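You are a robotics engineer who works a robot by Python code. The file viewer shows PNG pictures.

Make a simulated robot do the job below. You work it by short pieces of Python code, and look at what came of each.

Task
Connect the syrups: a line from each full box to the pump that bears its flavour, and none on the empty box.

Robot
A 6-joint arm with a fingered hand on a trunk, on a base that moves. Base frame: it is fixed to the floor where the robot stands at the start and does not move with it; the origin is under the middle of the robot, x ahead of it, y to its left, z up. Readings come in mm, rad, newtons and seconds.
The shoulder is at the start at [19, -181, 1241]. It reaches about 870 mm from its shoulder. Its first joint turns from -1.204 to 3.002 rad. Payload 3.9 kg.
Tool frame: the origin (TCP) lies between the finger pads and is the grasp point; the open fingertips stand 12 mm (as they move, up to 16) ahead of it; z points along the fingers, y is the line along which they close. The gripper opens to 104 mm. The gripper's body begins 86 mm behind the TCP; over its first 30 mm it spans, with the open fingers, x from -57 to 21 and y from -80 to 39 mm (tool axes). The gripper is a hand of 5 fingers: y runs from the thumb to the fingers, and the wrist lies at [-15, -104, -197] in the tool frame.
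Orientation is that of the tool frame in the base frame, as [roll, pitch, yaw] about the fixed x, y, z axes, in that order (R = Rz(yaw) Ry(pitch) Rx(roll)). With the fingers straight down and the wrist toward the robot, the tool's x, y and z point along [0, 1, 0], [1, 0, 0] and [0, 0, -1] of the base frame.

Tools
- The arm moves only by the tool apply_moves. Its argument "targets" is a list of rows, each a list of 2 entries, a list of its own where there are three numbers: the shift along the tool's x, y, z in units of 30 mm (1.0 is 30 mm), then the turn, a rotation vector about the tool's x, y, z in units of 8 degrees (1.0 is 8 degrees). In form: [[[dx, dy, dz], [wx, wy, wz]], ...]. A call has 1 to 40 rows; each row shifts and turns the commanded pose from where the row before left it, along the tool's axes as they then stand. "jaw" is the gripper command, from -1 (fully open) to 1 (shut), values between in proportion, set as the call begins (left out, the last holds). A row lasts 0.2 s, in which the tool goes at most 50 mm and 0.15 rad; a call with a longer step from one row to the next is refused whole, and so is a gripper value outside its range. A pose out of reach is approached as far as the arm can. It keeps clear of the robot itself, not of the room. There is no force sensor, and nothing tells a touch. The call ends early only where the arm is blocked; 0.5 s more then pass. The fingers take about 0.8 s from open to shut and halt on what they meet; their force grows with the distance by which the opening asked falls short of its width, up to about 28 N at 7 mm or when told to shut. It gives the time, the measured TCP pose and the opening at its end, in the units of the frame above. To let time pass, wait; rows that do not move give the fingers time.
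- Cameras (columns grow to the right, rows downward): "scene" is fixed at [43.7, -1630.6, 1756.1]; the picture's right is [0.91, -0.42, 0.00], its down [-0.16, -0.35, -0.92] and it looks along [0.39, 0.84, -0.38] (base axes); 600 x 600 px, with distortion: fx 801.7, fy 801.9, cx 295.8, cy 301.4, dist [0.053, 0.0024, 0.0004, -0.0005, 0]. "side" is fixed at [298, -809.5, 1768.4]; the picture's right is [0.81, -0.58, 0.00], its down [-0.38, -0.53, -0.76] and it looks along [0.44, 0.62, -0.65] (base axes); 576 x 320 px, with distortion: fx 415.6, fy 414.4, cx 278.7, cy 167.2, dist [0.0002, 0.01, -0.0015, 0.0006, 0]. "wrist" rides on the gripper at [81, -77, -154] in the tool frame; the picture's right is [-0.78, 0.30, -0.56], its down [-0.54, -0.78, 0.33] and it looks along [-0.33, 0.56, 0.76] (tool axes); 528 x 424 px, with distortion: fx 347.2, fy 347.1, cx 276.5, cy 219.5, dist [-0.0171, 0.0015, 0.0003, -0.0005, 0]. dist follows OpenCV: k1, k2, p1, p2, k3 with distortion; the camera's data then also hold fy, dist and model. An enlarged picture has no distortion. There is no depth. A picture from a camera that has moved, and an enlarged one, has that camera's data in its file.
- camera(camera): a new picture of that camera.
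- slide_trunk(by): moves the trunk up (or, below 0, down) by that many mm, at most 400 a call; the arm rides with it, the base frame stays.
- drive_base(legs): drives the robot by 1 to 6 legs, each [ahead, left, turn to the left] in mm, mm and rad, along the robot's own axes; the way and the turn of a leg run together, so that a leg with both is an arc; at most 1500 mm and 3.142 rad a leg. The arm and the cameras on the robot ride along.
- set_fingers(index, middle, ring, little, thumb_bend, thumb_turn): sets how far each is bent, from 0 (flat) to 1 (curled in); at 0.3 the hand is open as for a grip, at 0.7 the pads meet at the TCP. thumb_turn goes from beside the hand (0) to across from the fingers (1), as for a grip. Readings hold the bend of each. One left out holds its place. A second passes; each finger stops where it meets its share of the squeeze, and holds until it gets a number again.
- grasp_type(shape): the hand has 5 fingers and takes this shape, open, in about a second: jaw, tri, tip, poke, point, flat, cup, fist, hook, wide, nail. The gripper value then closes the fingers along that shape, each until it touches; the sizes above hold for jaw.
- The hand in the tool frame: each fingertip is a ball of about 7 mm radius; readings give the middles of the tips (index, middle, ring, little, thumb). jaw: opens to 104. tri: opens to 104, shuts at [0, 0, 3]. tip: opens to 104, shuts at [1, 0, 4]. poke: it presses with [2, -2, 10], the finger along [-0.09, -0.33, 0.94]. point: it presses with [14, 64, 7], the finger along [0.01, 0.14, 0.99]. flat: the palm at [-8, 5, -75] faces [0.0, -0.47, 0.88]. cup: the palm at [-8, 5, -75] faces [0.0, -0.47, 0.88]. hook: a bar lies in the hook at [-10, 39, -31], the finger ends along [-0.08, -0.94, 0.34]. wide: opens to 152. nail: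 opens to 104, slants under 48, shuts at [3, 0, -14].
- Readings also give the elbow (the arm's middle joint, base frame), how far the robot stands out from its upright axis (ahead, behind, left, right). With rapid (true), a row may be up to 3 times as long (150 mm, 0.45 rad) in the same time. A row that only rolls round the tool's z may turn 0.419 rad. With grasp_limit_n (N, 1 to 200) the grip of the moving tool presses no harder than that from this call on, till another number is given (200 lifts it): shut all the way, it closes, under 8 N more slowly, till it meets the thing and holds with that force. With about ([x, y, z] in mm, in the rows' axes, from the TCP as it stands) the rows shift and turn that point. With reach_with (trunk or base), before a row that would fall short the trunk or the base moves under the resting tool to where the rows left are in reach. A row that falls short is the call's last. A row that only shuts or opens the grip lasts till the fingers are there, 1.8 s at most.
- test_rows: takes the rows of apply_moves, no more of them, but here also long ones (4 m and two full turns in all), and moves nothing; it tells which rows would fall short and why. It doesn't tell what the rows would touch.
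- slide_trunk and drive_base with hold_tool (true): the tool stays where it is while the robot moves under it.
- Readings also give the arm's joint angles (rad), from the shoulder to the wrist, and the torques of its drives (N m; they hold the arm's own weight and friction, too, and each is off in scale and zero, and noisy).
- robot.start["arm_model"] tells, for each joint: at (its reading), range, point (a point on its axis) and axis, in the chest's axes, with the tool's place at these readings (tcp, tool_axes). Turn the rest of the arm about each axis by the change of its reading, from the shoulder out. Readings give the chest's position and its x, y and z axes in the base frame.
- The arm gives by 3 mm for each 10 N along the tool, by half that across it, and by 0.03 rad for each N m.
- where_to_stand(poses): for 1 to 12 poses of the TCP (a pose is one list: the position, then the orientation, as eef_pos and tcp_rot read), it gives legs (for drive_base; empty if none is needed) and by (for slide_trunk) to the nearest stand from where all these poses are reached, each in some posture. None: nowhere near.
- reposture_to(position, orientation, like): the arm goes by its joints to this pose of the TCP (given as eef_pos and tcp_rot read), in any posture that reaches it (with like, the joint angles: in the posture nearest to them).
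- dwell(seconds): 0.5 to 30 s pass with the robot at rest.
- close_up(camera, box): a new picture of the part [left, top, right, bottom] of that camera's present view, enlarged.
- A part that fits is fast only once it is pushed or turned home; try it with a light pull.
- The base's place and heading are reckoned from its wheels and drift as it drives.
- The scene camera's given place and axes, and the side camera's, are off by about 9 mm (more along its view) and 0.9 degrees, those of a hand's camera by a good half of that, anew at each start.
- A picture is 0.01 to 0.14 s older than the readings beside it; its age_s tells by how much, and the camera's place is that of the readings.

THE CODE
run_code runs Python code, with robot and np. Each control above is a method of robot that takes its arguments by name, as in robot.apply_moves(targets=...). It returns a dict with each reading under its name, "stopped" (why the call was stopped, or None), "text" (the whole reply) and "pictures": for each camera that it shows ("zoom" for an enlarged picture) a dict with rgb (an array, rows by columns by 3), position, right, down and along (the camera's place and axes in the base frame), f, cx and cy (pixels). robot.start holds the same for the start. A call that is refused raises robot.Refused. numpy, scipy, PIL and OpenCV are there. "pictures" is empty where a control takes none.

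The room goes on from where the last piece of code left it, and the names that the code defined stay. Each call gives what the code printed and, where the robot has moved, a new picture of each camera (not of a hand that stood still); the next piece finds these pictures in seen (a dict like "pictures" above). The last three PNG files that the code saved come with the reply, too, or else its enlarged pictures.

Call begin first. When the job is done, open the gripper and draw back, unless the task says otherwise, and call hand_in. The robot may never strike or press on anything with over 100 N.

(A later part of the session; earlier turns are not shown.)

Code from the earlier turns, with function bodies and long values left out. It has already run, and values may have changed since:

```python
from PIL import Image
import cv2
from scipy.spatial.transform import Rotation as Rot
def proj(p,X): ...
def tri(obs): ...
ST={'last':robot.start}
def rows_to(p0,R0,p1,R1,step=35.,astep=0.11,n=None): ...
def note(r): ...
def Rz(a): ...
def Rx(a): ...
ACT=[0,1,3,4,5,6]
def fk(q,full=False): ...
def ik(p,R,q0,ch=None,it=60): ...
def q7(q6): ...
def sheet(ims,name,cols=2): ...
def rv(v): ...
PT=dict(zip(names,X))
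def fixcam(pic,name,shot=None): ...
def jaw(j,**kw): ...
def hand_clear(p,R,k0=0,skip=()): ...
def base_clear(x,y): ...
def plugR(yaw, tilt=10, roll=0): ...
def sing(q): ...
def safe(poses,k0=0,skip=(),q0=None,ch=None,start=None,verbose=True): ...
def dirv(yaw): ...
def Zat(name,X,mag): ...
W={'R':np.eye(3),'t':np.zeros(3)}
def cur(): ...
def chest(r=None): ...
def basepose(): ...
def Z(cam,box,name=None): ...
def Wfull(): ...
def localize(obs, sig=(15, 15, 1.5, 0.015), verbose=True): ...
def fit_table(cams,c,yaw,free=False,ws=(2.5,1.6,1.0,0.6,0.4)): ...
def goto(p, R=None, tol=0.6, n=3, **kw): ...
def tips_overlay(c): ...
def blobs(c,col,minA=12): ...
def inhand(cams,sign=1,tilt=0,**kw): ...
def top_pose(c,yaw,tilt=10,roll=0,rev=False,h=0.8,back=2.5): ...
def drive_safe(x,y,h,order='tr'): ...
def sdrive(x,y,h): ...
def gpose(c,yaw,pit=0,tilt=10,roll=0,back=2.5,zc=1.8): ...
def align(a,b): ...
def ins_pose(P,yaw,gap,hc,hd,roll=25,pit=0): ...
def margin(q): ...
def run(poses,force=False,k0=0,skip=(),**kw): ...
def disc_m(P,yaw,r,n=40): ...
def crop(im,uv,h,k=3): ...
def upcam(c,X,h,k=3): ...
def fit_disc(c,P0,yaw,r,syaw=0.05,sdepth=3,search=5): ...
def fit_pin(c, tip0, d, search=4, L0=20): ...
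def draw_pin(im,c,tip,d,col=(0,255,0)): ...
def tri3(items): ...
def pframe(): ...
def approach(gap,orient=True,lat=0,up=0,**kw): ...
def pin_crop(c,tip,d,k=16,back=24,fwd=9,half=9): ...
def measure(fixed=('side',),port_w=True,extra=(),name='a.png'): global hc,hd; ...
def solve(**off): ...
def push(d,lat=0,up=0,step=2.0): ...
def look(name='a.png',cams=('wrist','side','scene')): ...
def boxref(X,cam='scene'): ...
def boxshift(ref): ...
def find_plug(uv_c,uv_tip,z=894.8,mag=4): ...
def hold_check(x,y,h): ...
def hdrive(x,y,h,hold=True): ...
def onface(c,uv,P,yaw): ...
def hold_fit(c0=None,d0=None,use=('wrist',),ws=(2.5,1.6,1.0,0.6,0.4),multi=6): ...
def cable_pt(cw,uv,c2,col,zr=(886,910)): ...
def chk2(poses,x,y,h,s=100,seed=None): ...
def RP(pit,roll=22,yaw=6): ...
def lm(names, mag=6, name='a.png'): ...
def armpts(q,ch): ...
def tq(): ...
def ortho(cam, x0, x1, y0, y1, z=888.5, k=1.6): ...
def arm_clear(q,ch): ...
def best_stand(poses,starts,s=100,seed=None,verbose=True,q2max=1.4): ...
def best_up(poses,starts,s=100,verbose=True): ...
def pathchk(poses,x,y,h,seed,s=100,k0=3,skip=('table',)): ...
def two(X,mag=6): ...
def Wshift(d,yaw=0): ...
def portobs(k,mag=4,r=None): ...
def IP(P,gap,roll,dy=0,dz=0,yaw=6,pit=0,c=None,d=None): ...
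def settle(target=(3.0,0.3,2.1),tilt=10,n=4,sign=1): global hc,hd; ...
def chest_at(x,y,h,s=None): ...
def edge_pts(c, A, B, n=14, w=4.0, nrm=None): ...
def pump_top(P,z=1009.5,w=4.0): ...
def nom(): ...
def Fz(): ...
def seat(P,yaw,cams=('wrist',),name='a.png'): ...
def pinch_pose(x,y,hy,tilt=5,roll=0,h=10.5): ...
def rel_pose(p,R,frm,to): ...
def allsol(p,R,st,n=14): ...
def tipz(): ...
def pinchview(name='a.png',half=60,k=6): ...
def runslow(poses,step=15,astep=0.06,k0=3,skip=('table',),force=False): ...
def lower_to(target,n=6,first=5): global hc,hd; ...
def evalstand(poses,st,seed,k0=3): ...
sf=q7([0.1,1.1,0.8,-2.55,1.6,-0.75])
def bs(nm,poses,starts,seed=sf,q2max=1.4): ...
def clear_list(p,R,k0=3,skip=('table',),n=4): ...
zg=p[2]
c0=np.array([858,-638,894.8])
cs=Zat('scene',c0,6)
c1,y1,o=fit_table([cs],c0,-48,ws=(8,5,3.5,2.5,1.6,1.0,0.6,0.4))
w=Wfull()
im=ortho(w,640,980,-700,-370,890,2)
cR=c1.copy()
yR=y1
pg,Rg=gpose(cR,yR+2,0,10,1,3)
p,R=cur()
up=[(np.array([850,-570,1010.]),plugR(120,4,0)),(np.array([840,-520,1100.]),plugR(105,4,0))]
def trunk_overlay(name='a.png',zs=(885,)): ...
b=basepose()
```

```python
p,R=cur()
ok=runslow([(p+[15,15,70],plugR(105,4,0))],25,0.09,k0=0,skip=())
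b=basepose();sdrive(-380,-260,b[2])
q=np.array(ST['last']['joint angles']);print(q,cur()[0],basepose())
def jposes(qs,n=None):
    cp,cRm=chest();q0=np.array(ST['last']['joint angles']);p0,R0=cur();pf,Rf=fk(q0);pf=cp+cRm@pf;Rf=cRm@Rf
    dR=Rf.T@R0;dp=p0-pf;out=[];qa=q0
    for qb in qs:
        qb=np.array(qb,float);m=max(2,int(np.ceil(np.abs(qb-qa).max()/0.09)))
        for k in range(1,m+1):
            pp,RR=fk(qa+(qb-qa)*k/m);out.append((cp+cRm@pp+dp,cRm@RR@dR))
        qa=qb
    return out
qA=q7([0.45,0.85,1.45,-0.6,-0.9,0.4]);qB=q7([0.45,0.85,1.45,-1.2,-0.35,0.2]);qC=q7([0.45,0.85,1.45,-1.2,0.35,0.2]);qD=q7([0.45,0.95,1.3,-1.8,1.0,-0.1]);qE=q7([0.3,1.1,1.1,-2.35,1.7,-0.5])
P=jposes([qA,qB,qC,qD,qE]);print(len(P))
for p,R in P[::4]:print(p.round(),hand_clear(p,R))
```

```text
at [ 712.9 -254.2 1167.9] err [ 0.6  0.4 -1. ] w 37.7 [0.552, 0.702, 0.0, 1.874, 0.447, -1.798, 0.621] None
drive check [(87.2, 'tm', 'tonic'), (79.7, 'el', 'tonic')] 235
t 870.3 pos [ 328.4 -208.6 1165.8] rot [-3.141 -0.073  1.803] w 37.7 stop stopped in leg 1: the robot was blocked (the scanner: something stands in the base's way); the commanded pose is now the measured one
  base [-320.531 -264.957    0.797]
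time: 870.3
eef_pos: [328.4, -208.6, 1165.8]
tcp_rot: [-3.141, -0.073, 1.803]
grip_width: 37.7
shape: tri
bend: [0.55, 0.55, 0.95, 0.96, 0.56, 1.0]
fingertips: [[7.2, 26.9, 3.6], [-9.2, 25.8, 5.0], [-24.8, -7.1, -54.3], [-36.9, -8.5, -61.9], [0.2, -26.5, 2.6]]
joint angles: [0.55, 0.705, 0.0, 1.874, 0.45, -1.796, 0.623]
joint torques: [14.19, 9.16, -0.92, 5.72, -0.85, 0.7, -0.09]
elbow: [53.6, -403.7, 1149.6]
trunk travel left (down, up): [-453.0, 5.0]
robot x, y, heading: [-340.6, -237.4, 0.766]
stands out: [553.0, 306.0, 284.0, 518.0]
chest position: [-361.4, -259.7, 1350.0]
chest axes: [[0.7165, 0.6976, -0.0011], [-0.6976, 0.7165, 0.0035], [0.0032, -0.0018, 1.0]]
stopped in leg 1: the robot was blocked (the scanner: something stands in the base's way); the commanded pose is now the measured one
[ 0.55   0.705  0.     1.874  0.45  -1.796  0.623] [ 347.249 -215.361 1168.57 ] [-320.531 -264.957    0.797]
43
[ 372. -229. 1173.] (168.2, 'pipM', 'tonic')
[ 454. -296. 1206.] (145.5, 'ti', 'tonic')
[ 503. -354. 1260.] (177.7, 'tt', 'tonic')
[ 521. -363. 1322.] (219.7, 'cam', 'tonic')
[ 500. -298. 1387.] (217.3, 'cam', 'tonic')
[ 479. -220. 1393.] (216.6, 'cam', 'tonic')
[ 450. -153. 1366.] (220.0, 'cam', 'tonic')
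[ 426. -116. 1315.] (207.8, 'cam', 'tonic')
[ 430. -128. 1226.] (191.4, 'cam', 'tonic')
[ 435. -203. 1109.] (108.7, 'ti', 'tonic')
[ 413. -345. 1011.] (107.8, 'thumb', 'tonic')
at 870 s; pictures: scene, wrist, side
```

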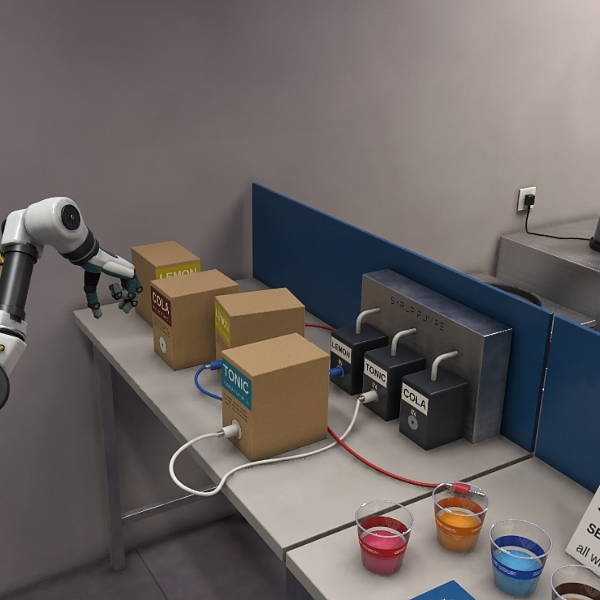

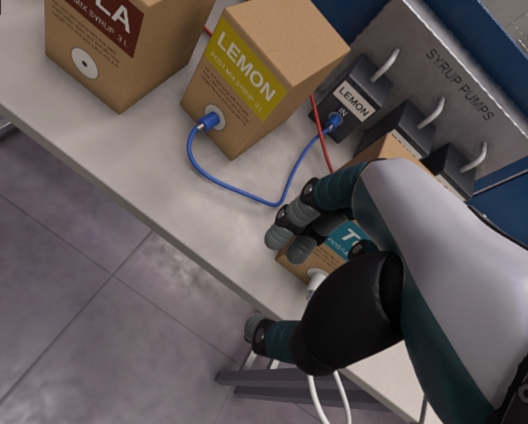

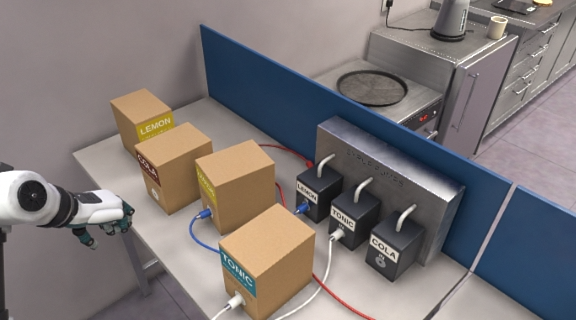

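```python
def jrun(qs,dry=False):
    P=jposes(qs);p0,Ra=cur();rows=[]
    for p1,R1 in P: rows+=rows_to(p0,Ra,p1,R1,45,0.14);p0,Ra=p1,R1
    print(len(rows),'rows; min clearance',min(hand_clear(p,R) for p,R in P));t=robot.test_rows(targets=rows[:40])['text'];print(t[:300])
    if dry or not t.startswith('every row'):return False
    for i in range(0,len(rows),40):
        r=note(robot.apply_moves(targets=rows[i:i+40]))
        if r['stopped']:print(r['stopped']);break
    print(r['joint angles'],cur()[0].round(),r['trunk travel left (down, up)']);return True
jrun([qA,q7([0.5,0.85,1.45,-1.1,-0.4,0.2])])
```

```text
18 rows; min clearance (143.2, 'ti', 'tonic')
every row is in reach
fingertips at the last pose, as now bent (base frame): [[484.0, -249.0, 1424.0], [476.0, -252.0, 1439.0], [409.0, -260.0, 1420.0], [398.0, -260.0, 1428.0], [463.0, -298.0, 1413.0]]
[0.504, 0.843, 0.0, 1.464, -1.058, -0.403, 0.145] [ 490. -274. 1425.] [-453.0, 5.0]
at 875 s; pictures: scene, wrist, side
```

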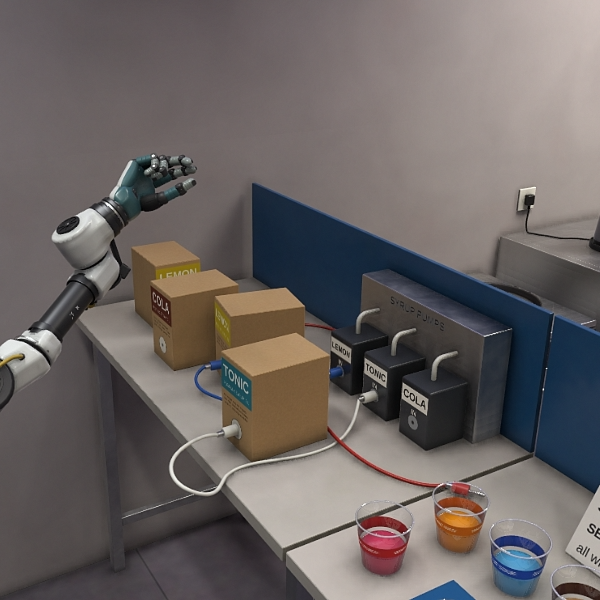

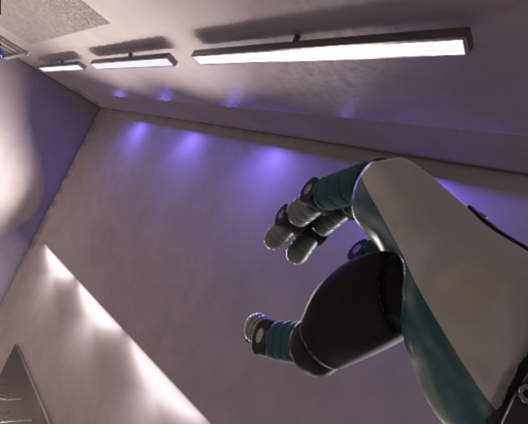

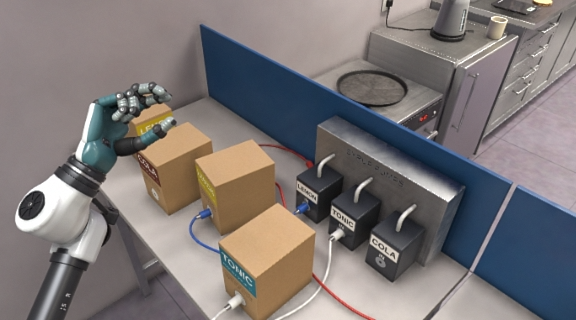

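```python
qT=np.array(ST['last']['joint angles']);qT[5]=0.55
pT_,RT_=jposes([qT])[-1]
po=W['R'].T@(pT_-W['t']);Ro=W['R'].T@RT_;rpy=Rot.from_matrix(Ro).as_euler('xyz')
print(po,rpy,pT_-cur()[0])
try:
    r=note(robot.reposture_to(position=[float(v) for v in po],orientation=[float(v) for v in rpy],like=[float(v) for v in qT]))
    print(r['text'])
except robot.Refused as e: print('refused',e)
```

```text
[ 375.671  -95.918 1375.204] [-0.309  1.187  0.233] [-99.339 172.376 -46.796]
time: 877.2
eef_pos: [376.2, -95.5, 1376.1]
tcp_rot: [-0.31, 1.192, 0.228]
grip_width: 37.7
shape: tri
bend: [0.55, 0.55, 0.95, 0.96, 0.56, 1.0]
fingertips: [[7.2, 26.9, 3.6], [-9.2, 25.8, 5.0], [-24.8, -7.1, -54.3], [-36.9, -8.5, -61.9], [0.2, -26.5, 2.6]]
joint angles: [0.511, 0.843, 0.0, 1.464, -1.086, 0.552, 0.175]
joint torques: [14.84, 11.3, -1.26, 5.65, 0.79, -0.36, -0.05]
elbow: [55.5, -443.5, 1172.7]
trunk travel left (down, up): [-453.0, 5.0]
robot x, y, heading: [-340.6, -237.4, 0.766]
stands out: [638.0, 306.0, 284.0, 528.0]
chest position: [-361.3, -259.9, 1350.0]
chest axes: [[0.7165, 0.6976, -0.001], [-0.6976, 0.7165, 0.0037], [0.0033, -0.0019, 1.0]]
at 877 s; pictures: scene, wrist, side
```

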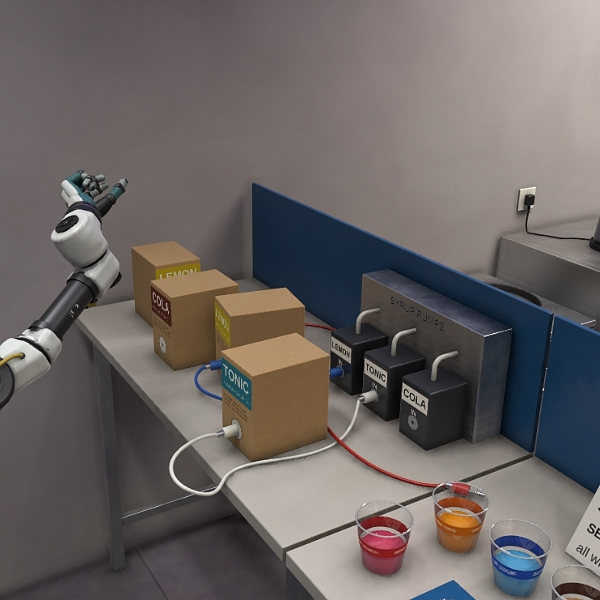

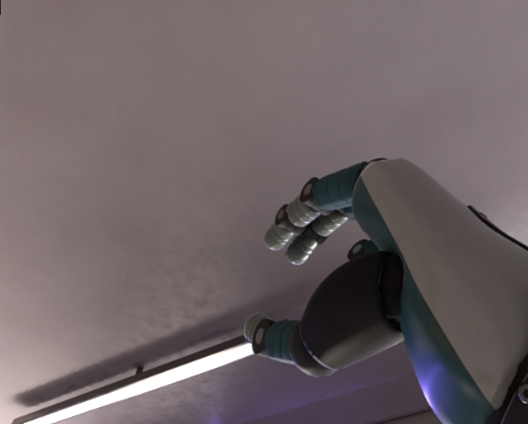

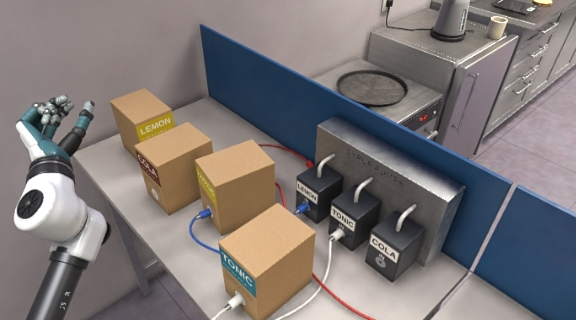

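```python
def qstr(p,R,st,seed=sf):
    ch=chest_at(*st);q,e=ik(np.array(p,float),R,seed,ch,80)
    return ('%s cl%4d sg%3d m%.2f'%(q[ACT].round(2),arm_clear(q,ch)[0],sing(q),margin(q))) if e<0.5 else '--'
for st in [(225,-230,0.79),(225,-260,0.7),(215,-300,0.7),(200,-350,0.75)]:
    print(st,round(base_clear(*st[:2])))
    for p,R in [((800,-560,1120),plugR(-10,15,15)),((800,-570,1040),plugR(-25,12,10)),((840,-625,970),plugR(-45,10,5)),(pg+[0,0,30],Rg),(pg,Rg)]:
        print('   ',np.round(p),qstr(p,R,st))
```

```text
(225, -230, 0.79) 50
    [ 800 -560 1120] --
    [ 800 -570 1040] --
    [ 840 -625  970] [-0.54  1.52  0.94 -1.73  1.48 -0.51] cl  97 sg  9 m0.53
    [ 852. -635.  927.] [ 0.15  1.17  0.63 -2.47  1.71 -0.69] cl  70 sg 40 m0.30
    [ 852. -635.  897.] [ 0.26  1.1   0.5  -2.6   1.64 -0.73] cl  67 sg 34 m0.26
(225, -260, 0.7) 53
    [ 800 -560 1120] --
    [ 800 -570 1040] --
    [ 840 -625  970] [ 0.1   1.22  1.01 -2.37  1.84 -0.59] cl 101 sg 52 m0.17
    [ 852. -635.  927.] [ 0.4   1.03  0.69 -2.75  1.83 -0.7 ] cl  70 sg 49 m0.11
    [ 852. -635.  897.] [ 0.46  0.98  0.56 -2.84  1.73 -0.72] cl  67 sg 40 m0.03
(215, -300, 0.7) 68
    [ 800 -560 1120] --
    [ 800 -570 1040] --
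    [ 840 -625  970] [ 0.24  1.12  1.03 -2.53  1.94 -0.59] cl 101 sg 61 m0.07
    [ 852. -635.  927.] [ 0.49  0.96  0.7  -2.85  1.88 -0.68] cl  69 sg 51 m0.01
    [ 852. -635.  897.] --
(200, -350, 0.75) 88
    [ 800 -560 1120] --
    [ 800 -570 1040] [-0.07  1.41  1.54 -2.09  1.85 -0.37] cl 173 sg 32 m0.15
    [ 840 -625  970] [ 0.3   1.07  1.02 -2.58  1.99 -0.54] cl  99 sg 64 m0.02
    [ 852. -635.  927.] --
    [ 852. -635.  897.] --
at 877 s; pictures: none, as the robot has not moved
```

```python
stF=(228,-240,0.77);ch=chest_at(*stF)
print(qstr(pg,Rg,stF),qstr(pg+[0,0,30],Rg,stF))
res=[]
for z in (970,1010,1050):
  for (x,y) in [(840,-600),(850,-560),(800,-560),(810,-520),(870,-600),(890,-580)]:
    for yw in (-45,-25,0):
      for tilt,roll in ((10,0),(25,0),(25,15),(40,10)):
        p=np.array([x,y,z],float);R=plugR(yw,tilt,roll);q,e=ik(p,R,sf,ch,40)
        if e<0.5:
            s=min(sing(q)/35,margin(q)/0.2,hand_clear(p,R)[0]/35,arm_clear(q,ch)[0]/40);res.append((round(s,2),z,x,y,yw,tilt,roll,q[ACT].round(2).tolist()))
for z in (970,1010,1050):
    for r in sorted([r for r in res if r[1]==z],reverse=True)[:6]:print(r)
```

```text
[ 0.27  1.08  0.56 -2.62  1.68 -0.71] cl  66 sg 39 m0.24 [ 0.18  1.15  0.68 -2.51  1.75 -0.67] cl  69 sg 44 m0.26
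(np.float64(1.27), 970, 890, -580, -45, 25, 15, [-0.14, 1.33, 1.12, -2.23, 1.57, -0.21])
(1.03, 970, 870, -600, -45, 40, 10, [-0.22, 1.3, 1.28, -2.46, 1.66, 0.06])
(np.float64(1.03), 970, 840, -600, -45, 25, 0, [-0.17, 1.3, 1.19, -2.35, 1.8, -0.24])
(np.float64(1.01), 970, 810, -520, -25, 10, 0, [-0.24, 1.35, 1.42, -2.2, 1.8, -0.45])
(np.float64(0.96), 970, 870, -600, -25, 25, 0, [-0.37, 1.43, 1.27, -2.29, 1.52, -0.37])
(np.float64(0.94), 970, 800, -560, -45, 10, 0, [-0.26, 1.37, 1.23, -2.04, 1.82, -0.3])
(np.float64(1.16), 1010, 890, -580, -45, 40, 10, [-0.08, 1.3, 1.29, -2.51, 1.78, -0.02])
(np.float64(0.99), 1010, 890, -580, -25, 25, 0, [-0.21, 1.43, 1.28, -2.34, 1.65, -0.45])
(np.float64(0.95), 1010, 890, -580, -25, 10, 0, [0.08, 1.3, 1.07, -2.44, 1.82, -0.85])
(0.87, 1010, 850, -560, -45, 40, 10, [-0.28, 1.42, 1.46, -2.31, 1.76, 0.2])
(np.float64(0.79), 1010, 840, -600, -45, 10, 0, [-0.14, 1.41, 1.05, -2.11, 1.85, -0.5])
(np.float64(0.66), 1010, 870, -600, -25, 10, 0, [-0.25, 1.48, 1.11, -2.12, 1.65, -0.73])
(np.float64(0.9), 1050, 890, -580, -45, 40, 10, [-0.16, 1.45, 1.33, -2.34, 1.77, 0.03])
(np.float64(0.78), 1050, 890, -580, -25, 10, 0, [0.04, 1.39, 1.11, -2.34, 1.85, -0.84])
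(np.float64(0.54), 1050, 870, -600, -45, 25, 0, [-0.07, 1.42, 1.17, -2.31, 1.9, -0.34])
(np.float64(0.05), 1050, 850, -560, -45, 25, 0, [-0.05, 1.39, 1.31, -2.3, 2.0, -0.23])
(np.float64(0.02), 1050, 870, -600, -45, 10, 0, [0.17, 1.34, 0.96, -2.39, 2.0, -0.67])
at 877 s; pictures: none, as the robot has not moved
```

```python
def posefrom(q,st):
    cp,cRm=chest_at(*st);p,R=fk(q);return cp+cRm@p,cRm@R
def ypr(R):
    M=R@np.diag([1,-1,-1.]);e=Rot.from_matrix(M).as_euler('ZXY',degrees=True);return np.round([e[0],-e[2],e[1]],1)
for qq in ([0.0,1.25,1.3,-2.35,1.65,-0.45],[0.1,1.22,1.3,-2.4,1.65,-0.5],[0.15,1.2,1.35,-2.4,1.6,-0.5]):
    p,R=posefrom(q7(qq),(190,-330,0.8));print(qq,p.round(),ypr(R),round(sing(q7(qq))),hand_clear(p,R),arm_clear(q7(qq),chest_at(190,-330,0.8)))
```

```text
[0.0, 1.25, 1.3, -2.35, 1.65, -0.45] [ 868. -557.  983.] [-23.9  20.5  15.1] 57 (20.7, 'thumb', 'pC') (117.8, 'fore', 'panel')
[0.1, 1.22, 1.3, -2.4, 1.65, -0.5] [ 891. -531. 1002.] [-20.6  22.4  18.5] 61 (13.4, 'thumb', 'pC') (123.6, 'fore', 'panel')
[0.15, 1.2, 1.35, -2.4, 1.6, -0.5] [ 905. -489. 1019.] [-15.5  25.3  24.3] 65 (-1.7, 'thumb', 'pCpipe') (134.7, 'fore', 'panel')
at 877 s; pictures: none, as the robot has not moved
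```

```python
qH=q7([0.12,1.27,1.3,-2.35,1.72,-0.5]);p,R=posefrom(qH,basepose());print(p.round(),ypr(R),sing(qH))
qs=[q7([0.45,0.95,1.45,-1.7,1.0,-0.1]),q7([0.3,1.1,1.45,-2.2,1.5,-0.35]),qH]
for p,R in jposes(qs)[::3]:print(p.round(),hand_clear(p,R))
jrun(qs)
```

```text
[ 377. -476. 1029.] [-23.2  20.9  17.4] 53.778396766001315
[ 386.  -96. 1362.] (239.4, 'cam', 'tonic')
[ 379.  -92. 1301.] (226.1, 'cam', 'tonic')
[ 385. -111. 1230.] (222.8, 'cam', 'tonic')
[ 388. -177. 1136.] (159.5, 'pipI', 'tonic')
[ 390. -277. 1071.] (130.4, 'ti', 'tonic')
[ 382. -471. 1029.] (153.9, 'thumb', 'tonic')
32 rows; min clearance (130.4, 'ti', 'tonic')
every row is in reach
fingertips at the last pose, as now bent (base frame): [[356.0, -492.0, 1015.0], [343.0, -483.0, 1010.0], [316.0, -453.0, 1067.0], [304.0, -447.0, 1069.0], [370.0, -441.0, 1030.0]]
[0.14, 1.258, 0.0, 1.288, -2.372, 1.717, -0.513] [ 385. -470. 1027.] [-453.0, 5.0]
at 885 s; pictures: scene, wrist, side
```

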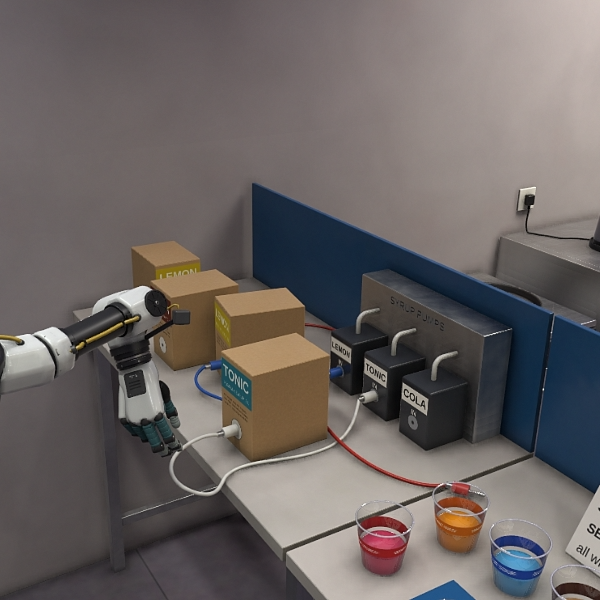

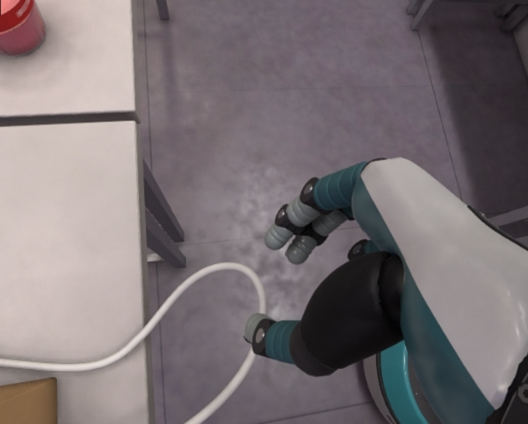

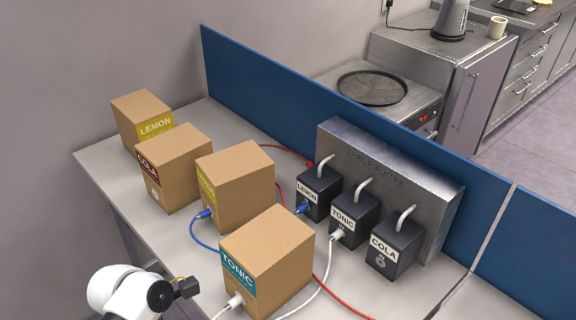

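```python
L=lm(['TbFR'],4)
w=Wfull();s=fixcam(robot.camera(camera='scene')['pictures']['scene'],'scene')
def curve3d(w,wp,s,sp):
    # wrist pixels wp against a polyline sp in the scene picture
    sp=np.array(sp,float);S=np.concatenate([np.linspace(a,b,12) for a,b in zip(sp[:-1],sp[1:])]);out=[]
    for u in wp:
        best=min(((tri([(w,np.array(u,float)),(s,v)])) for v in S),key=lambda t:t[1].sum());out.append(best[0].round());print(u,best[0].round(),best[1].round(1))
curve3d(w,[(150,325),(190,280),(228,266),(258,285),(262,310),(240,375),(205,412)],s,[(222,433),(203,435),(183,444),(171,458),(172,474),(186,488),(204,494),(216,488),(223,474),(238,465)])
p,R=cur();sheet([tips_overlay(c) for c in two(p,6)],'b.png',2)
```

```text
TbFR [249.8 272.4] px/mm 3.6
(150, 325) [ 455. -448. 1001.] [0.4 0.4]
(190, 280) [ 431. -474. 1019.] [0.5 0.5]
(228, 266) [ 409. -492.  920.] [0.5 0.5]
(258, 285) [ 384. -475.  933.] [0.3 0.3]
(262, 310) [ 388. -456.  994.] [0. 0.]
(240, 375) [ 400. -412.  965.] [0.1 0.1]
(205, 412) [ 424. -388.  959.] [0. 0.]
at 885 s; pictures: a.png, b.png
```

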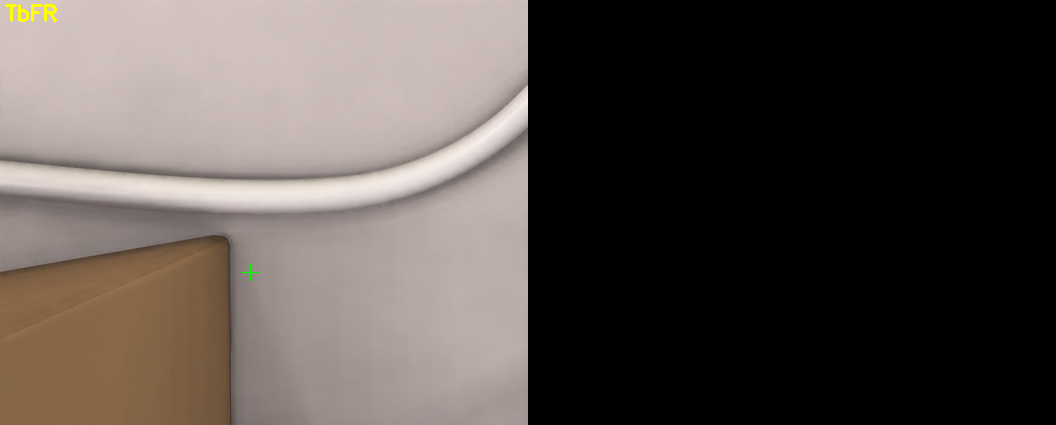

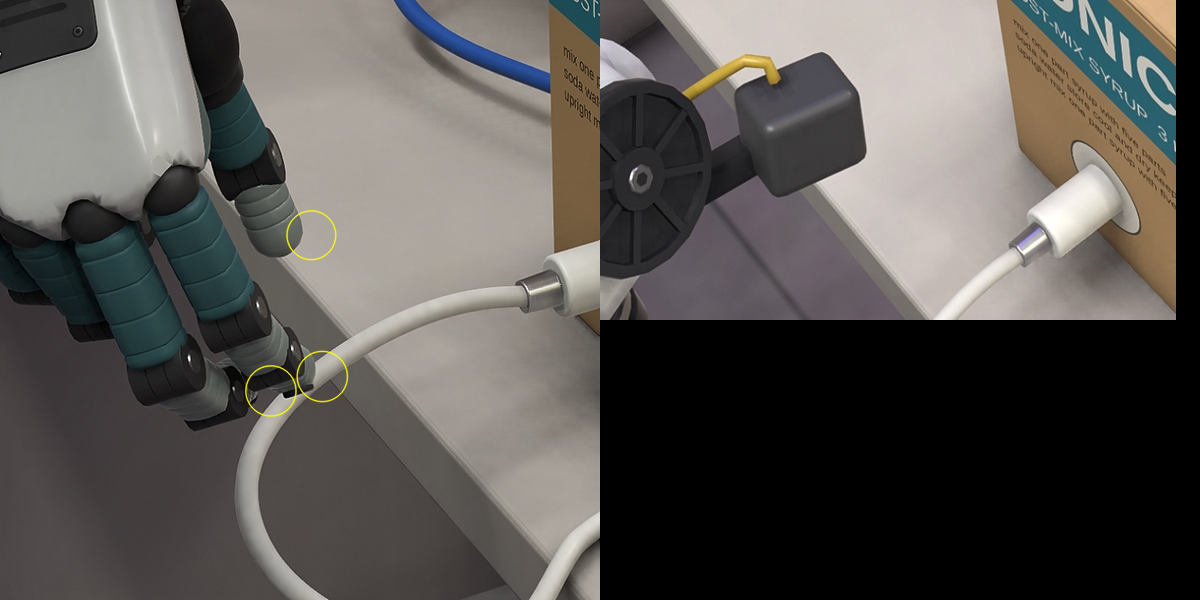

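```python
localize([(L['TbFR'][0],np.array([226,237.]),PT['TbFR'])],sig=(30,30,0.5,0.002))
p,R=cur();b=basepose();print(p,b)
d=np.array([520,-565])-p[:2];sdrive(b[0]+d[0],b[1]+d[1],b[2])
p,R=cur();b=basepose();d=np.array([770,-555])-p[:2];sdrive(b[0]+d[0],b[1]+d[1],b[2])
L=lm(['pC','pT','TbBR'],4)
w=Wfull();Image.fromarray(ortho(w,640,980,-700,-370,890,2)).save('b.png')
```

```text
loc shift [-5.6  7.4 -0. ] yaw 0.00 res mm [0. 0.]
[ 379.355 -462.552 1027.07 ] [-326.164 -257.604    0.797]
drive check [(106.3, 'pipI', 'cups'), (202.6, 'fore', 'tonic')] 439
t 887.1 pos [ 495.2 -570.5 1023.8] rot [-2.81  -0.351 -0.544] w 37.7 stop None
  base [-188.527 -356.269    0.801]
drive check [(85.3, 'pipI', 'cups'), (193.3, 'fore', 'tonic')] 225
t 889.6 pos [ 744.4 -566.6 1024.1] rot [-2.811 -0.353 -0.543] w 37.7 stop None
  base [  58.903 -346.966    0.8  ]
pC not in view [120.866 434.472]
pT not in view [127.893 646.143]
TbBR not in view [311.005 503.681]
at 890 s; pictures: scene, wrist, side, b.png
```

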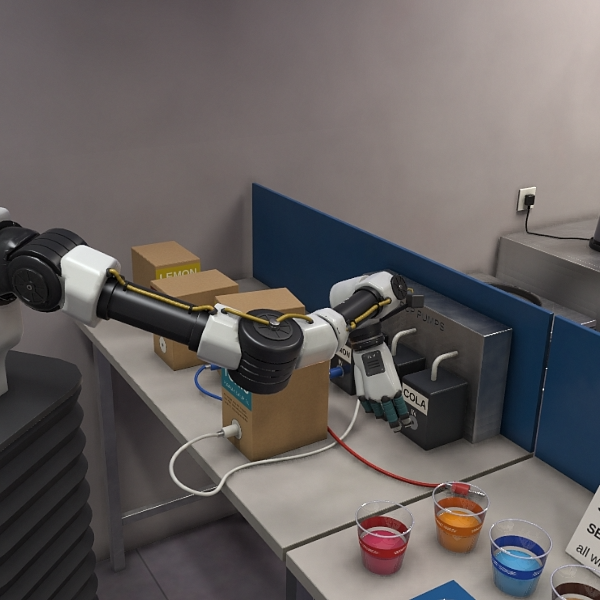

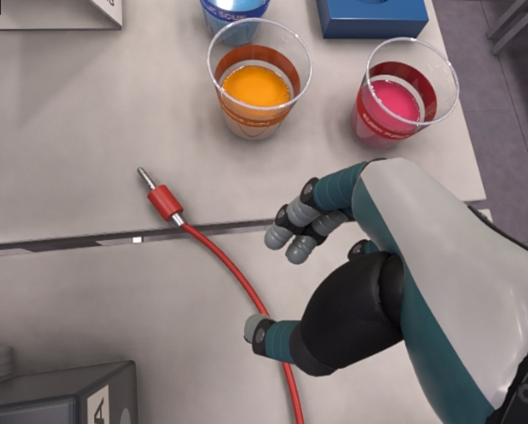

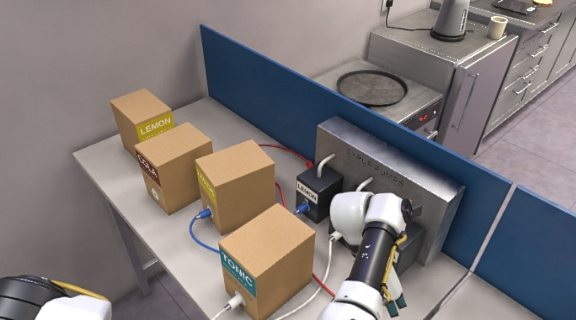

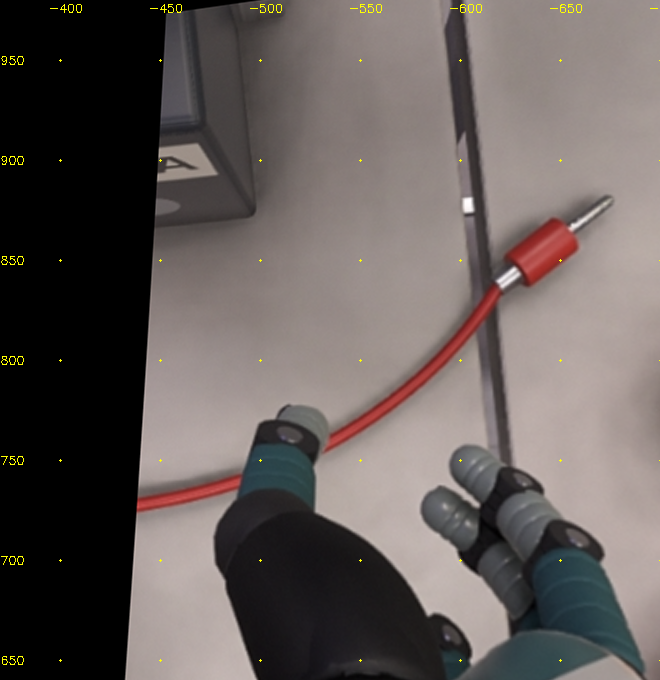

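```python
def seqchk(states,q=None,k0=3,skip=('table',)):
    # states: (p,R,stand); both are interpolated
    q=np.array(ST['last']['joint angles']) if q is None else np.array(q);p0,R0=cur();s0=basepose()
    for p1,R1,s1 in states:
        p1=p0 if p1 is None else np.array(p1,float);R1=R0 if R1 is None else R1;s1=s0 if s1 is None else np.array(s1,float)
        w=Rot.from_matrix(R0.T@R1).as_rotvec();we=0;mm=9;sg=1e9;hc=(1e9,);ac=(1e9,);bc=1e9
        for k in range(1,9):
            t=k/8;p=p0+(p1-p0)*t;R=R0@rv(w*t);s=s0+(s1-s0)*t;ch=chest_at(*s);q,e=ik(p,R,q,ch,40)
            we=max(we,e);mm=min(mm,margin(q));sg=min(sg,sing(q));hc=min(hc,hand_clear(p,R,k0,skip));ac=min(ac,arm_clear(q,ch));bc=min(bc,base_clear(*s[:2]))
        print(p1.round(),s1.round(2),'e %.1f m %.2f sg %d b %d'%(we,mm,sg,bc),q[ACT].round(2),hc,ac);p0,R0,s0=p1,R1,s1
    return q
seq=[((775,-565,975),plugR(-35,14,8),None),(None,None,(140,-330,0.78)),((825,-610,955),plugR(-48,10,3),None),(None,None,(228,-245,0.77)),(pg+[0,0,30],Rg,None),(pg,Rg,None)]
_=seqchk(seq)
```

```text
[ 775. -565.  975.] [  58.9  -346.97    0.8 ] e 11.5 m 0.00 sg 62 b 227 [ 0.56  0.95  0.85 -2.86  1.87 -0.74] (74.0, 'pipI', 'cups') (156.6, 'el', 'tonic')
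[ 775. -565.  975.] [ 140.   -330.      0.78] e 0.0 m 0.03 sg 65 b 145 [ 0.12  1.14  1.27 -2.44  1.92 -0.43] (74.0, 'pipI', 'cups') (143.7, 'fore', 'pCpipe')
[ 825. -610.  955.] [ 140.   -330.      0.78] e 30.0 m 0.00 sg 42 b 145 [ 0.65  0.97  0.59 -2.86  1.88 -0.72] (34.7, 'pipI', 'cups') (97.0, 'fore', 'panel')
[ 825. -610.  955.] [ 228.   -245.      0.77] e 0.0 m 0.02 sg 38 b 48 [-0.22  1.34  1.02 -2.07  1.72 -0.43] (34.7, 'pipI', 'cups') (80.8, 'fore', 'panel')
[ 852. -635.  927.] [ 228.   -245.      0.77] e 0.0 m 0.24 sg 41 b 48 [ 0.18  1.15  0.7  -2.51  1.76 -0.66] (11.3, 'pipI', 'cups') (69.0, 'fore', 'panel')
[ 852. -635.  897.] [ 228.   -245.      0.77] e 0.0 m 0.24 sg 40 b 48 [ 0.26  1.08  0.58 -2.62  1.69 -0.69] (11.3, 'pipI', 'cups') (66.4, 'fore', 'panel')
at 890 s; pictures: none, as the robot has not moved
```

```python
seq=[(None,None,(85,-325,0.8)),((790,-575,985),plugR(-27,17,10),None),(None,None,(160,-270,0.78)),((825,-608,950),plugR(-38,12,5),None),(None,None,(228,-245,0.77)),((845,-628,935),plugR(-48,10,2),None),(pg+[0,0,30],Rg,None),(pg,Rg,None)]
_=seqchk(seq)
```

```text
[ 769. -553. 1027.] [  85.  -325.     0.8] e 0.0 m 0.29 sg 29 b 199 [-0.13  1.45  1.34 -2.11  1.55 -0.39] (93.4, 'pipI', 'cups') (197.7, 'fore', 'tonic')
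[ 790. -575.  985.] [  85.  -325.     0.8] e 0.0 m 0.23 sg 38 b 199 [ 0.27  1.13  1.07 -2.6   1.77 -0.69] (62.6, 'pipI', 'cups') (171.3, 'fore', 'pCpipe')
[ 790. -575.  985.] [ 160.   -270.      0.78] e 39.6 m 0.25 sg 5 b 119 [-0.62  1.66  1.33 -1.81  1.29 -0.28] (62.6, 'pipI', 'cups') (137.8, 'fore', 'pCpipe')
[ 825. -608.  950.] [ 160.   -270.      0.78] e 86.4 m 0.00 sg 4 b 119 [-1.15  1.99  0.84 -0.97  1.1  -0.61] (32.4, 'pipI', 'cups') (112.3, 'fore', 'panel')
[ 825. -608.  950.] [ 228.   -245.      0.77] e 67.5 m 0.00 sg 10 b 48 [-0.77  1.65  1.15 -1.63  1.3  -0.37] (32.4, 'pipI', 'cups') (88.5, 'fore', 'panel')
[ 845. -628.  935.] [ 228.   -245.      0.77] e 99.7 m 0.00 sg 26 b 48 [-1.15  1.92  0.84 -0.94  1.17 -0.56] (16.9, 'pipI', 'cups') (72.2, 'fore', 'panel')
[ 852. -635.  927.] [ 228.   -245.      0.77] e 150.2 m 0.00 sg 44 b 48 [-1.15  1.94  0.76 -0.83  1.19 -0.6 ] (11.3, 'pipI', 'cups') (79.9, 'fore', 'panel')
[ 852. -635.  897.] [ 228.   -245.      0.77] e 239.4 m 0.00 sg 44 b 48 [-1.15  1.93  0.77 -0.83  1.16 -0.6 ] (11.3, 'pipI', 'cups') (90.1, 'fore', 'panel')
at 890 s; pictures: none, as the robot has not moved
```

```python
stF=np.array([228,-243,0.78]);qF,e=ik(pg+[0,0,48],Rg,sf,chest_at(*stF));print(qF[ACT].round(2),e)
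q0=np.array(ST['last']['joint angles']);s0=basepose()
def stair(q0,qF,s0,stF,tb,ta):
    qa,sa=q0,s0
    for b_,a_ in zip(tb,ta):
        for qb,sb in ((qa,s0+(stF-s0)*np.r_[b_,1]),(q0+(qF-q0)*a_,s0+(stF-s0)*np.r_[b_,1])):
            hc=(1e9,);ac=(1e9,)
            for t in np.linspace(0,1,7):
                q=qa+(qb-qa)*t;s=sa+(sb-sa)*t;p,R=posefrom(q,s);hc=min(hc,hand_clear(p,R));ac=min(ac,arm_clear(q,chest_at(*s)))
            print(sb.round(2),p.round(),ypr(R),hc,ac,round(sing(q)));qa,sa=qb,sb
stair(q0,qF,s0,stF,[(0,0.45),(0.3,0.95),(0.6,1.3),(1,1)],[0.35,0.7,1,1])
```

```text
[ 0.1   1.21  0.75 -2.41  1.78 -0.63] 0.0016284413584869443
[  58.9  -300.18    0.78] [ 758. -523. 1029.] [-23.8  21.4  17.6] (91.9, 'pipI', 'cups') (182.5, 'fore', 'tonic') 55
[  58.9  -300.18    0.78] [ 744. -585.  996.] [-33.5  16.8  12.3] (56.4, 'pipI', 'cups') (182.5, 'fore', 'tonic') 54
[ 109.63 -248.2     0.78] [ 795. -533.  996.] [-33.5  16.8  12.3] (56.2, 'thumb', 'pC') (161.4, 'fore', 'pCpipe') 54
[ 109.63 -248.2     0.78] [ 767. -593.  966.] [-42.7  12.9   6.4] (49.3, 'pipI', 'cups') (153.0, 'fore', 'pCpipe') 50
[ 160.36 -211.81    0.78] [ 818. -556.  966.] [-42.7  12.9   6.4] (38.0, 'thumb', 'pC') (109.8, 'fore', 'panel') 50
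[ 160.36 -211.81    0.78] [ 784. -604.  945.] [-50.1  10.    1. ] (38.0, 'thumb', 'pC') (108.3, 'fore', 'panel') 44
[ 228.   -243.      0.78] [ 852. -635.  945.] [-50.1  10.    1. ] (11.3, 'pipI', 'cups') (73.9, 'fore', 'panel') 44
[ 228.   -243.      0.78] [ 852. -635.  945.] [-50.1  10.    1. ] (11.3, 'pipI', 'cups') (73.9, 'fore', 'panel') 44
at 890 s; pictures: none, as the robot has not moved
```

```python
ok=True
for (bx,by),a_ in zip([(59,-300),(110,-250),(160,-213)],[0.35,0.7,1]):
    ok=ok and sdrive(bx,by,0.79) and jrun([q0+(qF-q0)*a_])
    if not ok:break
print(cur()[0],basepose())
w=Wfull();Image.fromarray(ortho(w,640,980,-800,-450,890,2)).save('b.png')
```

```text
drive check [(89.9, 'neck', 'tonic'), (174.7, 'fore', 'tonic')] 223
t 891.2 pos [ 745.4 -518.3 1025.3] rot [-2.812 -0.352 -0.541] w 37.7 stop None
  base [  63.497 -298.5      0.805]
3 rows; min clearance (73.7, 'pipI', 'cups')
every row is in reach
fingertips at the last pose, as now bent (base frame): [[724.0, -608.0, 984.0], [711.0, -597.0, 980.0], [696.0, -562.0, 1038.0], [685.0, -554.0, 1041.0], [747.0, -560.0, 995.0]]
[0.12, 1.243, 0.0, 1.103, -2.381, 1.737, -0.555] [ 756. -568.  994.] [-453.0, 5.0]
drive check [(47.2, 'thumb', 'pC'), (157.2, 'fore', 'pCpipe')] 167
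t 894.1 pos [ 779.3 -533.3  991. ] rot [-2.917 -0.281 -0.655] w 37.7 stop None
  base [ 110.68  -252.209    0.808]
3 rows; min clearance (53.2, 'thumb', 'pC')
every row is in reach
fingertips at the last pose, as now bent (base frame): [[739.0, -619.0, 957.0], [728.0, -607.0, 953.0], [726.0, -568.0, 1011.0], [716.0, -559.0, 1015.0], [770.0, -575.0, 962.0]]
[0.112, 1.222, 0.0, 0.909, -2.4, 1.765, -0.597] [ 775. -581.  966.] [-453.0, 5.0]
drive check [(23.1, 'thumb', 'pC'), (104.7, 'fore', 'panel')] 113
t 897.0 pos [ 804.  -554.2  962.8] rot [-3.032 -0.216 -0.781] w 37.7 stop None
  base [ 156.497 -213.465    0.803]
2 rows; min clearance (44.0, 'wrist', 'pCpipe')
every row is in reach
fingertips at the last pose, as now bent (base frame): [[753.0, -626.0, 937.0], [743.0, -613.0, 934.0], [752.0, -573.0, 990.0], [744.0, -562.0, 995.0], [790.0, -586.0, 938.0]]
[0.087, 1.21, 0.0, 0.756, -2.398, 1.77, -0.628] [ 793. -588.  941.] [-453.0, 5.0]
[ 793.465 -588.228  941.17 ] [ 156.403 -213.668    0.803]
at 898 s; pictures: scene, wrist, side, b.png
```

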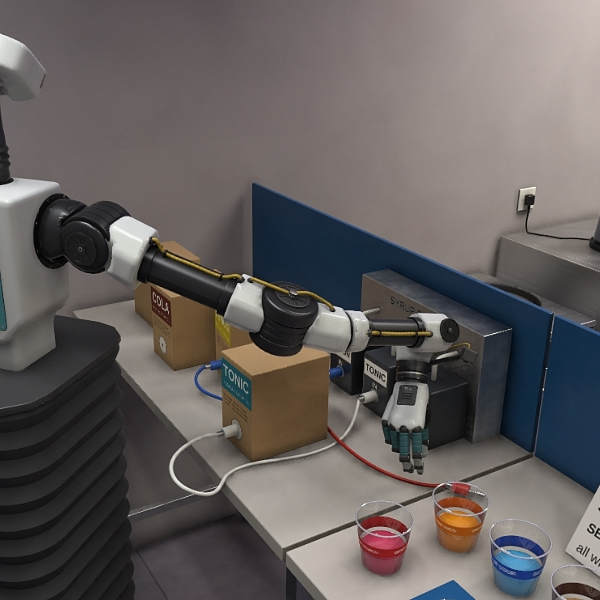

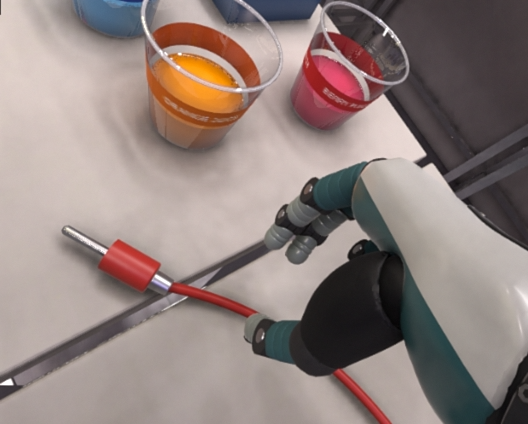

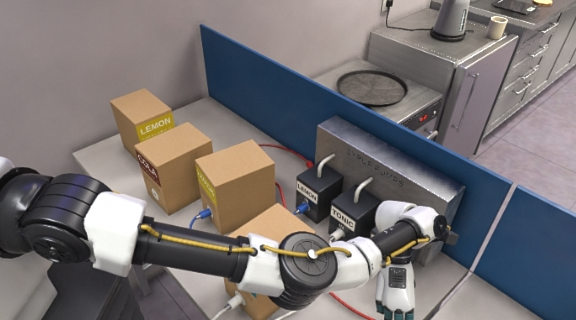

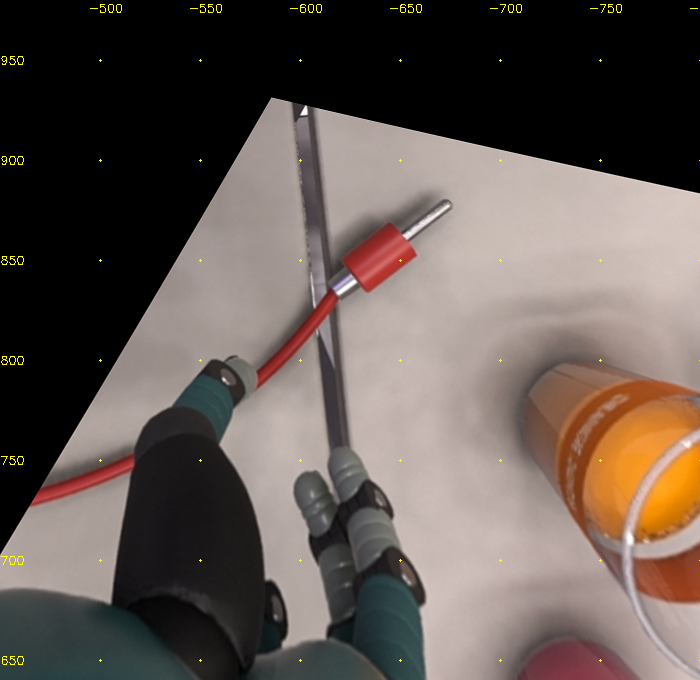

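```python
p,R=cur();b=basepose();d=np.array([842,-624])-p[:2]
drive_safe(b[0]+d[0],b[1]+d[1],b[2]);print(clear_list(np.r_[842,-624,p[2]],R))
r=note(robot.drive_base(legs=[[*map(float,Rz(-np.degrees(b[2]))[:2,:2]@d),0.]]));print(r['stopped'],cur()[0],basepose())
cw=Zat('wrist',cR+14*dirv(yR),3.4);cen,yw,o=fit_table([cw],cR,yR,ws=(6,4,2.5,1.6,1.0,0.6,0.4))
sheet(o+[Zat('scene',cur()[0]+[40,60,120],3)['rgb'],Zat('side',cur()[0]+[40,100,140],3)['rgb']],'b.png',3)
```

```text
drive check [(21.4, 'pipI', 'cups'), (76.0, 'fore', 'panel')] 72
[(21, 'pipI', 'cups'), (36, 'wrist', 'panel'), (41, 'wrist', 'pCpipe'), (55, 'neck', 'pC')]
None [ 843.196 -623.798  940.97 ] [ 205.766 -247.048    0.805]
centre [ 851.7 -637.   894.9] yaw -52.4 pitch 0.2 dims [10.3 29.5  3.1 29.7] inl [1.0]
at 900 s; pictures: scene, wrist, side, b.png
```

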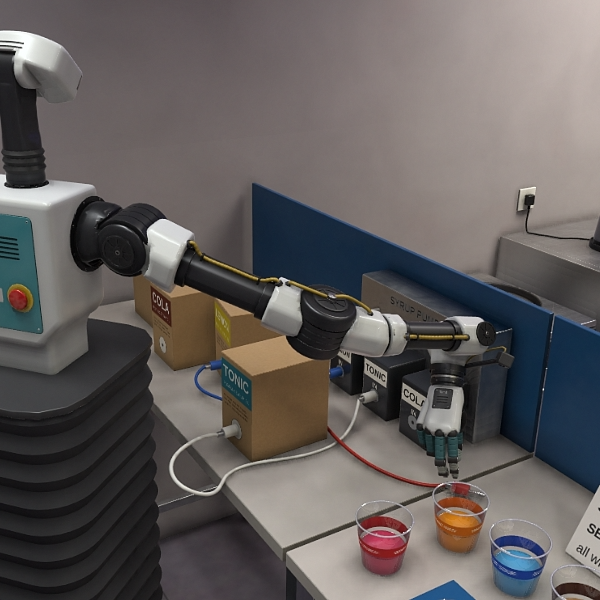

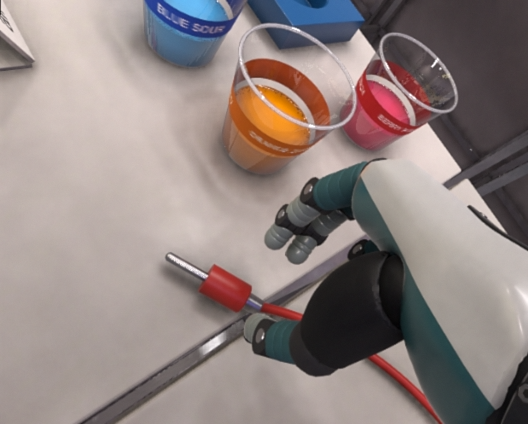

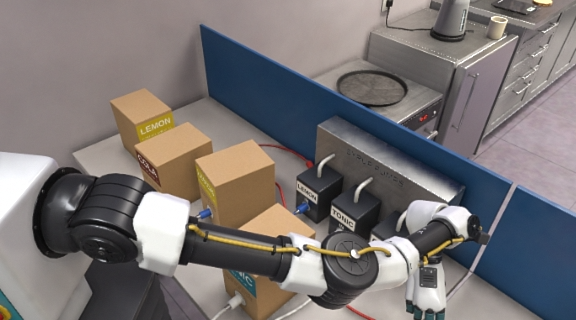

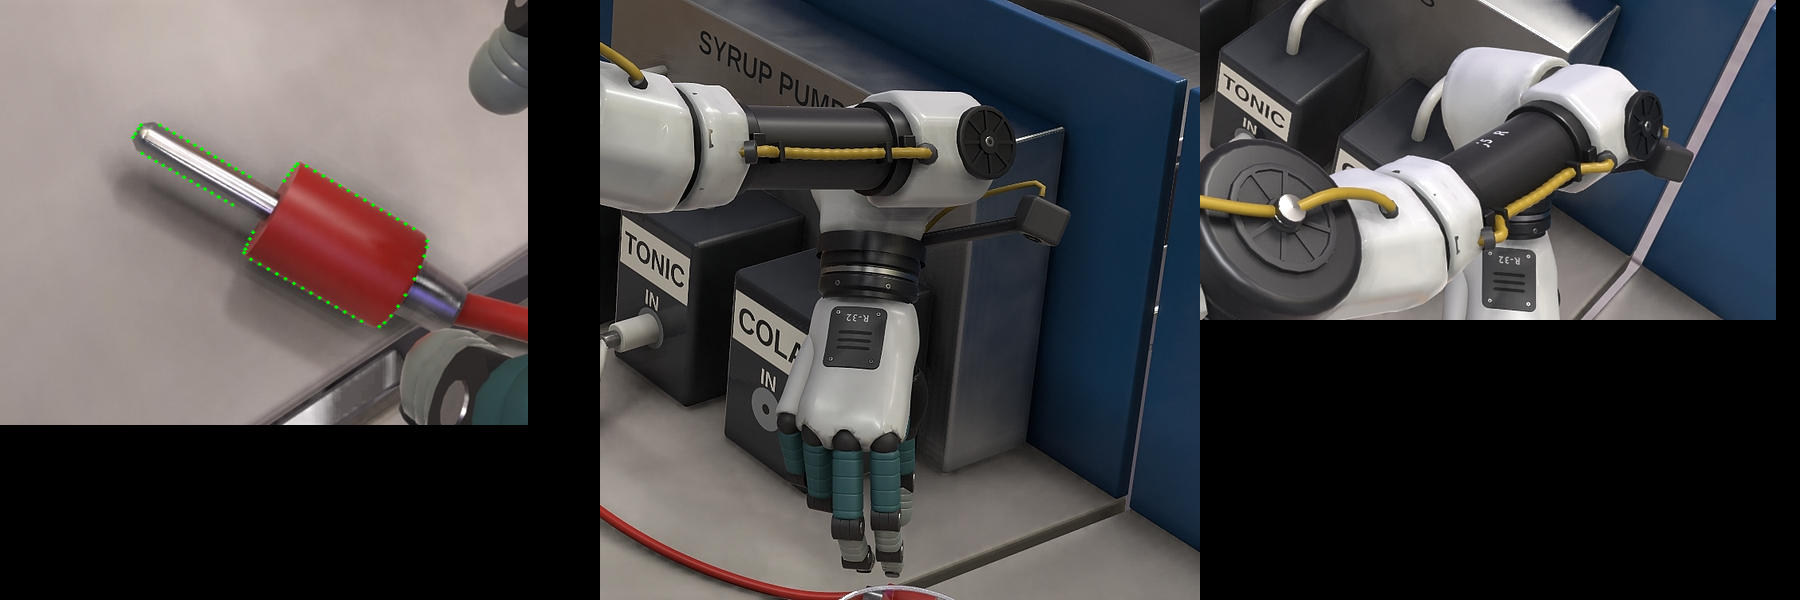

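```python
Wshift(np.array([cR[0]-cen[0],cR[1]-cen[1],0]))
pg,Rg=gpose(cR,-51.5,0,10,0.5,3)
_=seqchk([(pg+[0,0,35],Rg,None),(pg,Rg,None)])
_=seqchk([(pg+[0,0,35],Rg,None),(None,None,(226,-245,0.8)),(pg,Rg,None)])
```

```text
[ 852. -635.  932.] [ 207.75 -247.54    0.81] e 0.0 m 0.22 sg 34 b 69 [ 0.33  1.13  0.52 -2.64  1.74 -0.73] (12.1, 'pipI', 'cups') (70.9, 'fore', 'panel')
[ 852. -635.  897.] [ 207.75 -247.54    0.81] e 0.0 m 0.03 sg 14 b 69 [ 0.53  1.05  0.28 -2.84  1.59 -0.78] (12.1, 'pipI', 'cups') (67.1, 'fore', 'panel')
[ 852. -635.  932.] [ 207.75 -247.54    0.81] e 0.0 m 0.22 sg 34 b 69 [ 0.33  1.13  0.52 -2.64  1.74 -0.73] (12.1, 'pipI', 'cups') (70.9, 'fore', 'panel')
[ 852. -635.  932.] [ 226.  -245.     0.8] e 0.0 m 0.25 sg 35 b 50 [ 0.13  1.18  0.67 -2.45  1.76 -0.64] (12.1, 'pipI', 'cups') (67.7, 'fore', 'panel')
[ 852. -635.  897.] [ 226.  -245.     0.8] e 0.0 m 0.26 sg 36 b 50 [ 0.25  1.1   0.53 -2.59  1.68 -0.69] (12.1, 'pipI', 'cups') (64.1, 'fore', 'panel')
at 900 s; pictures: none, as the robot has not moved
```

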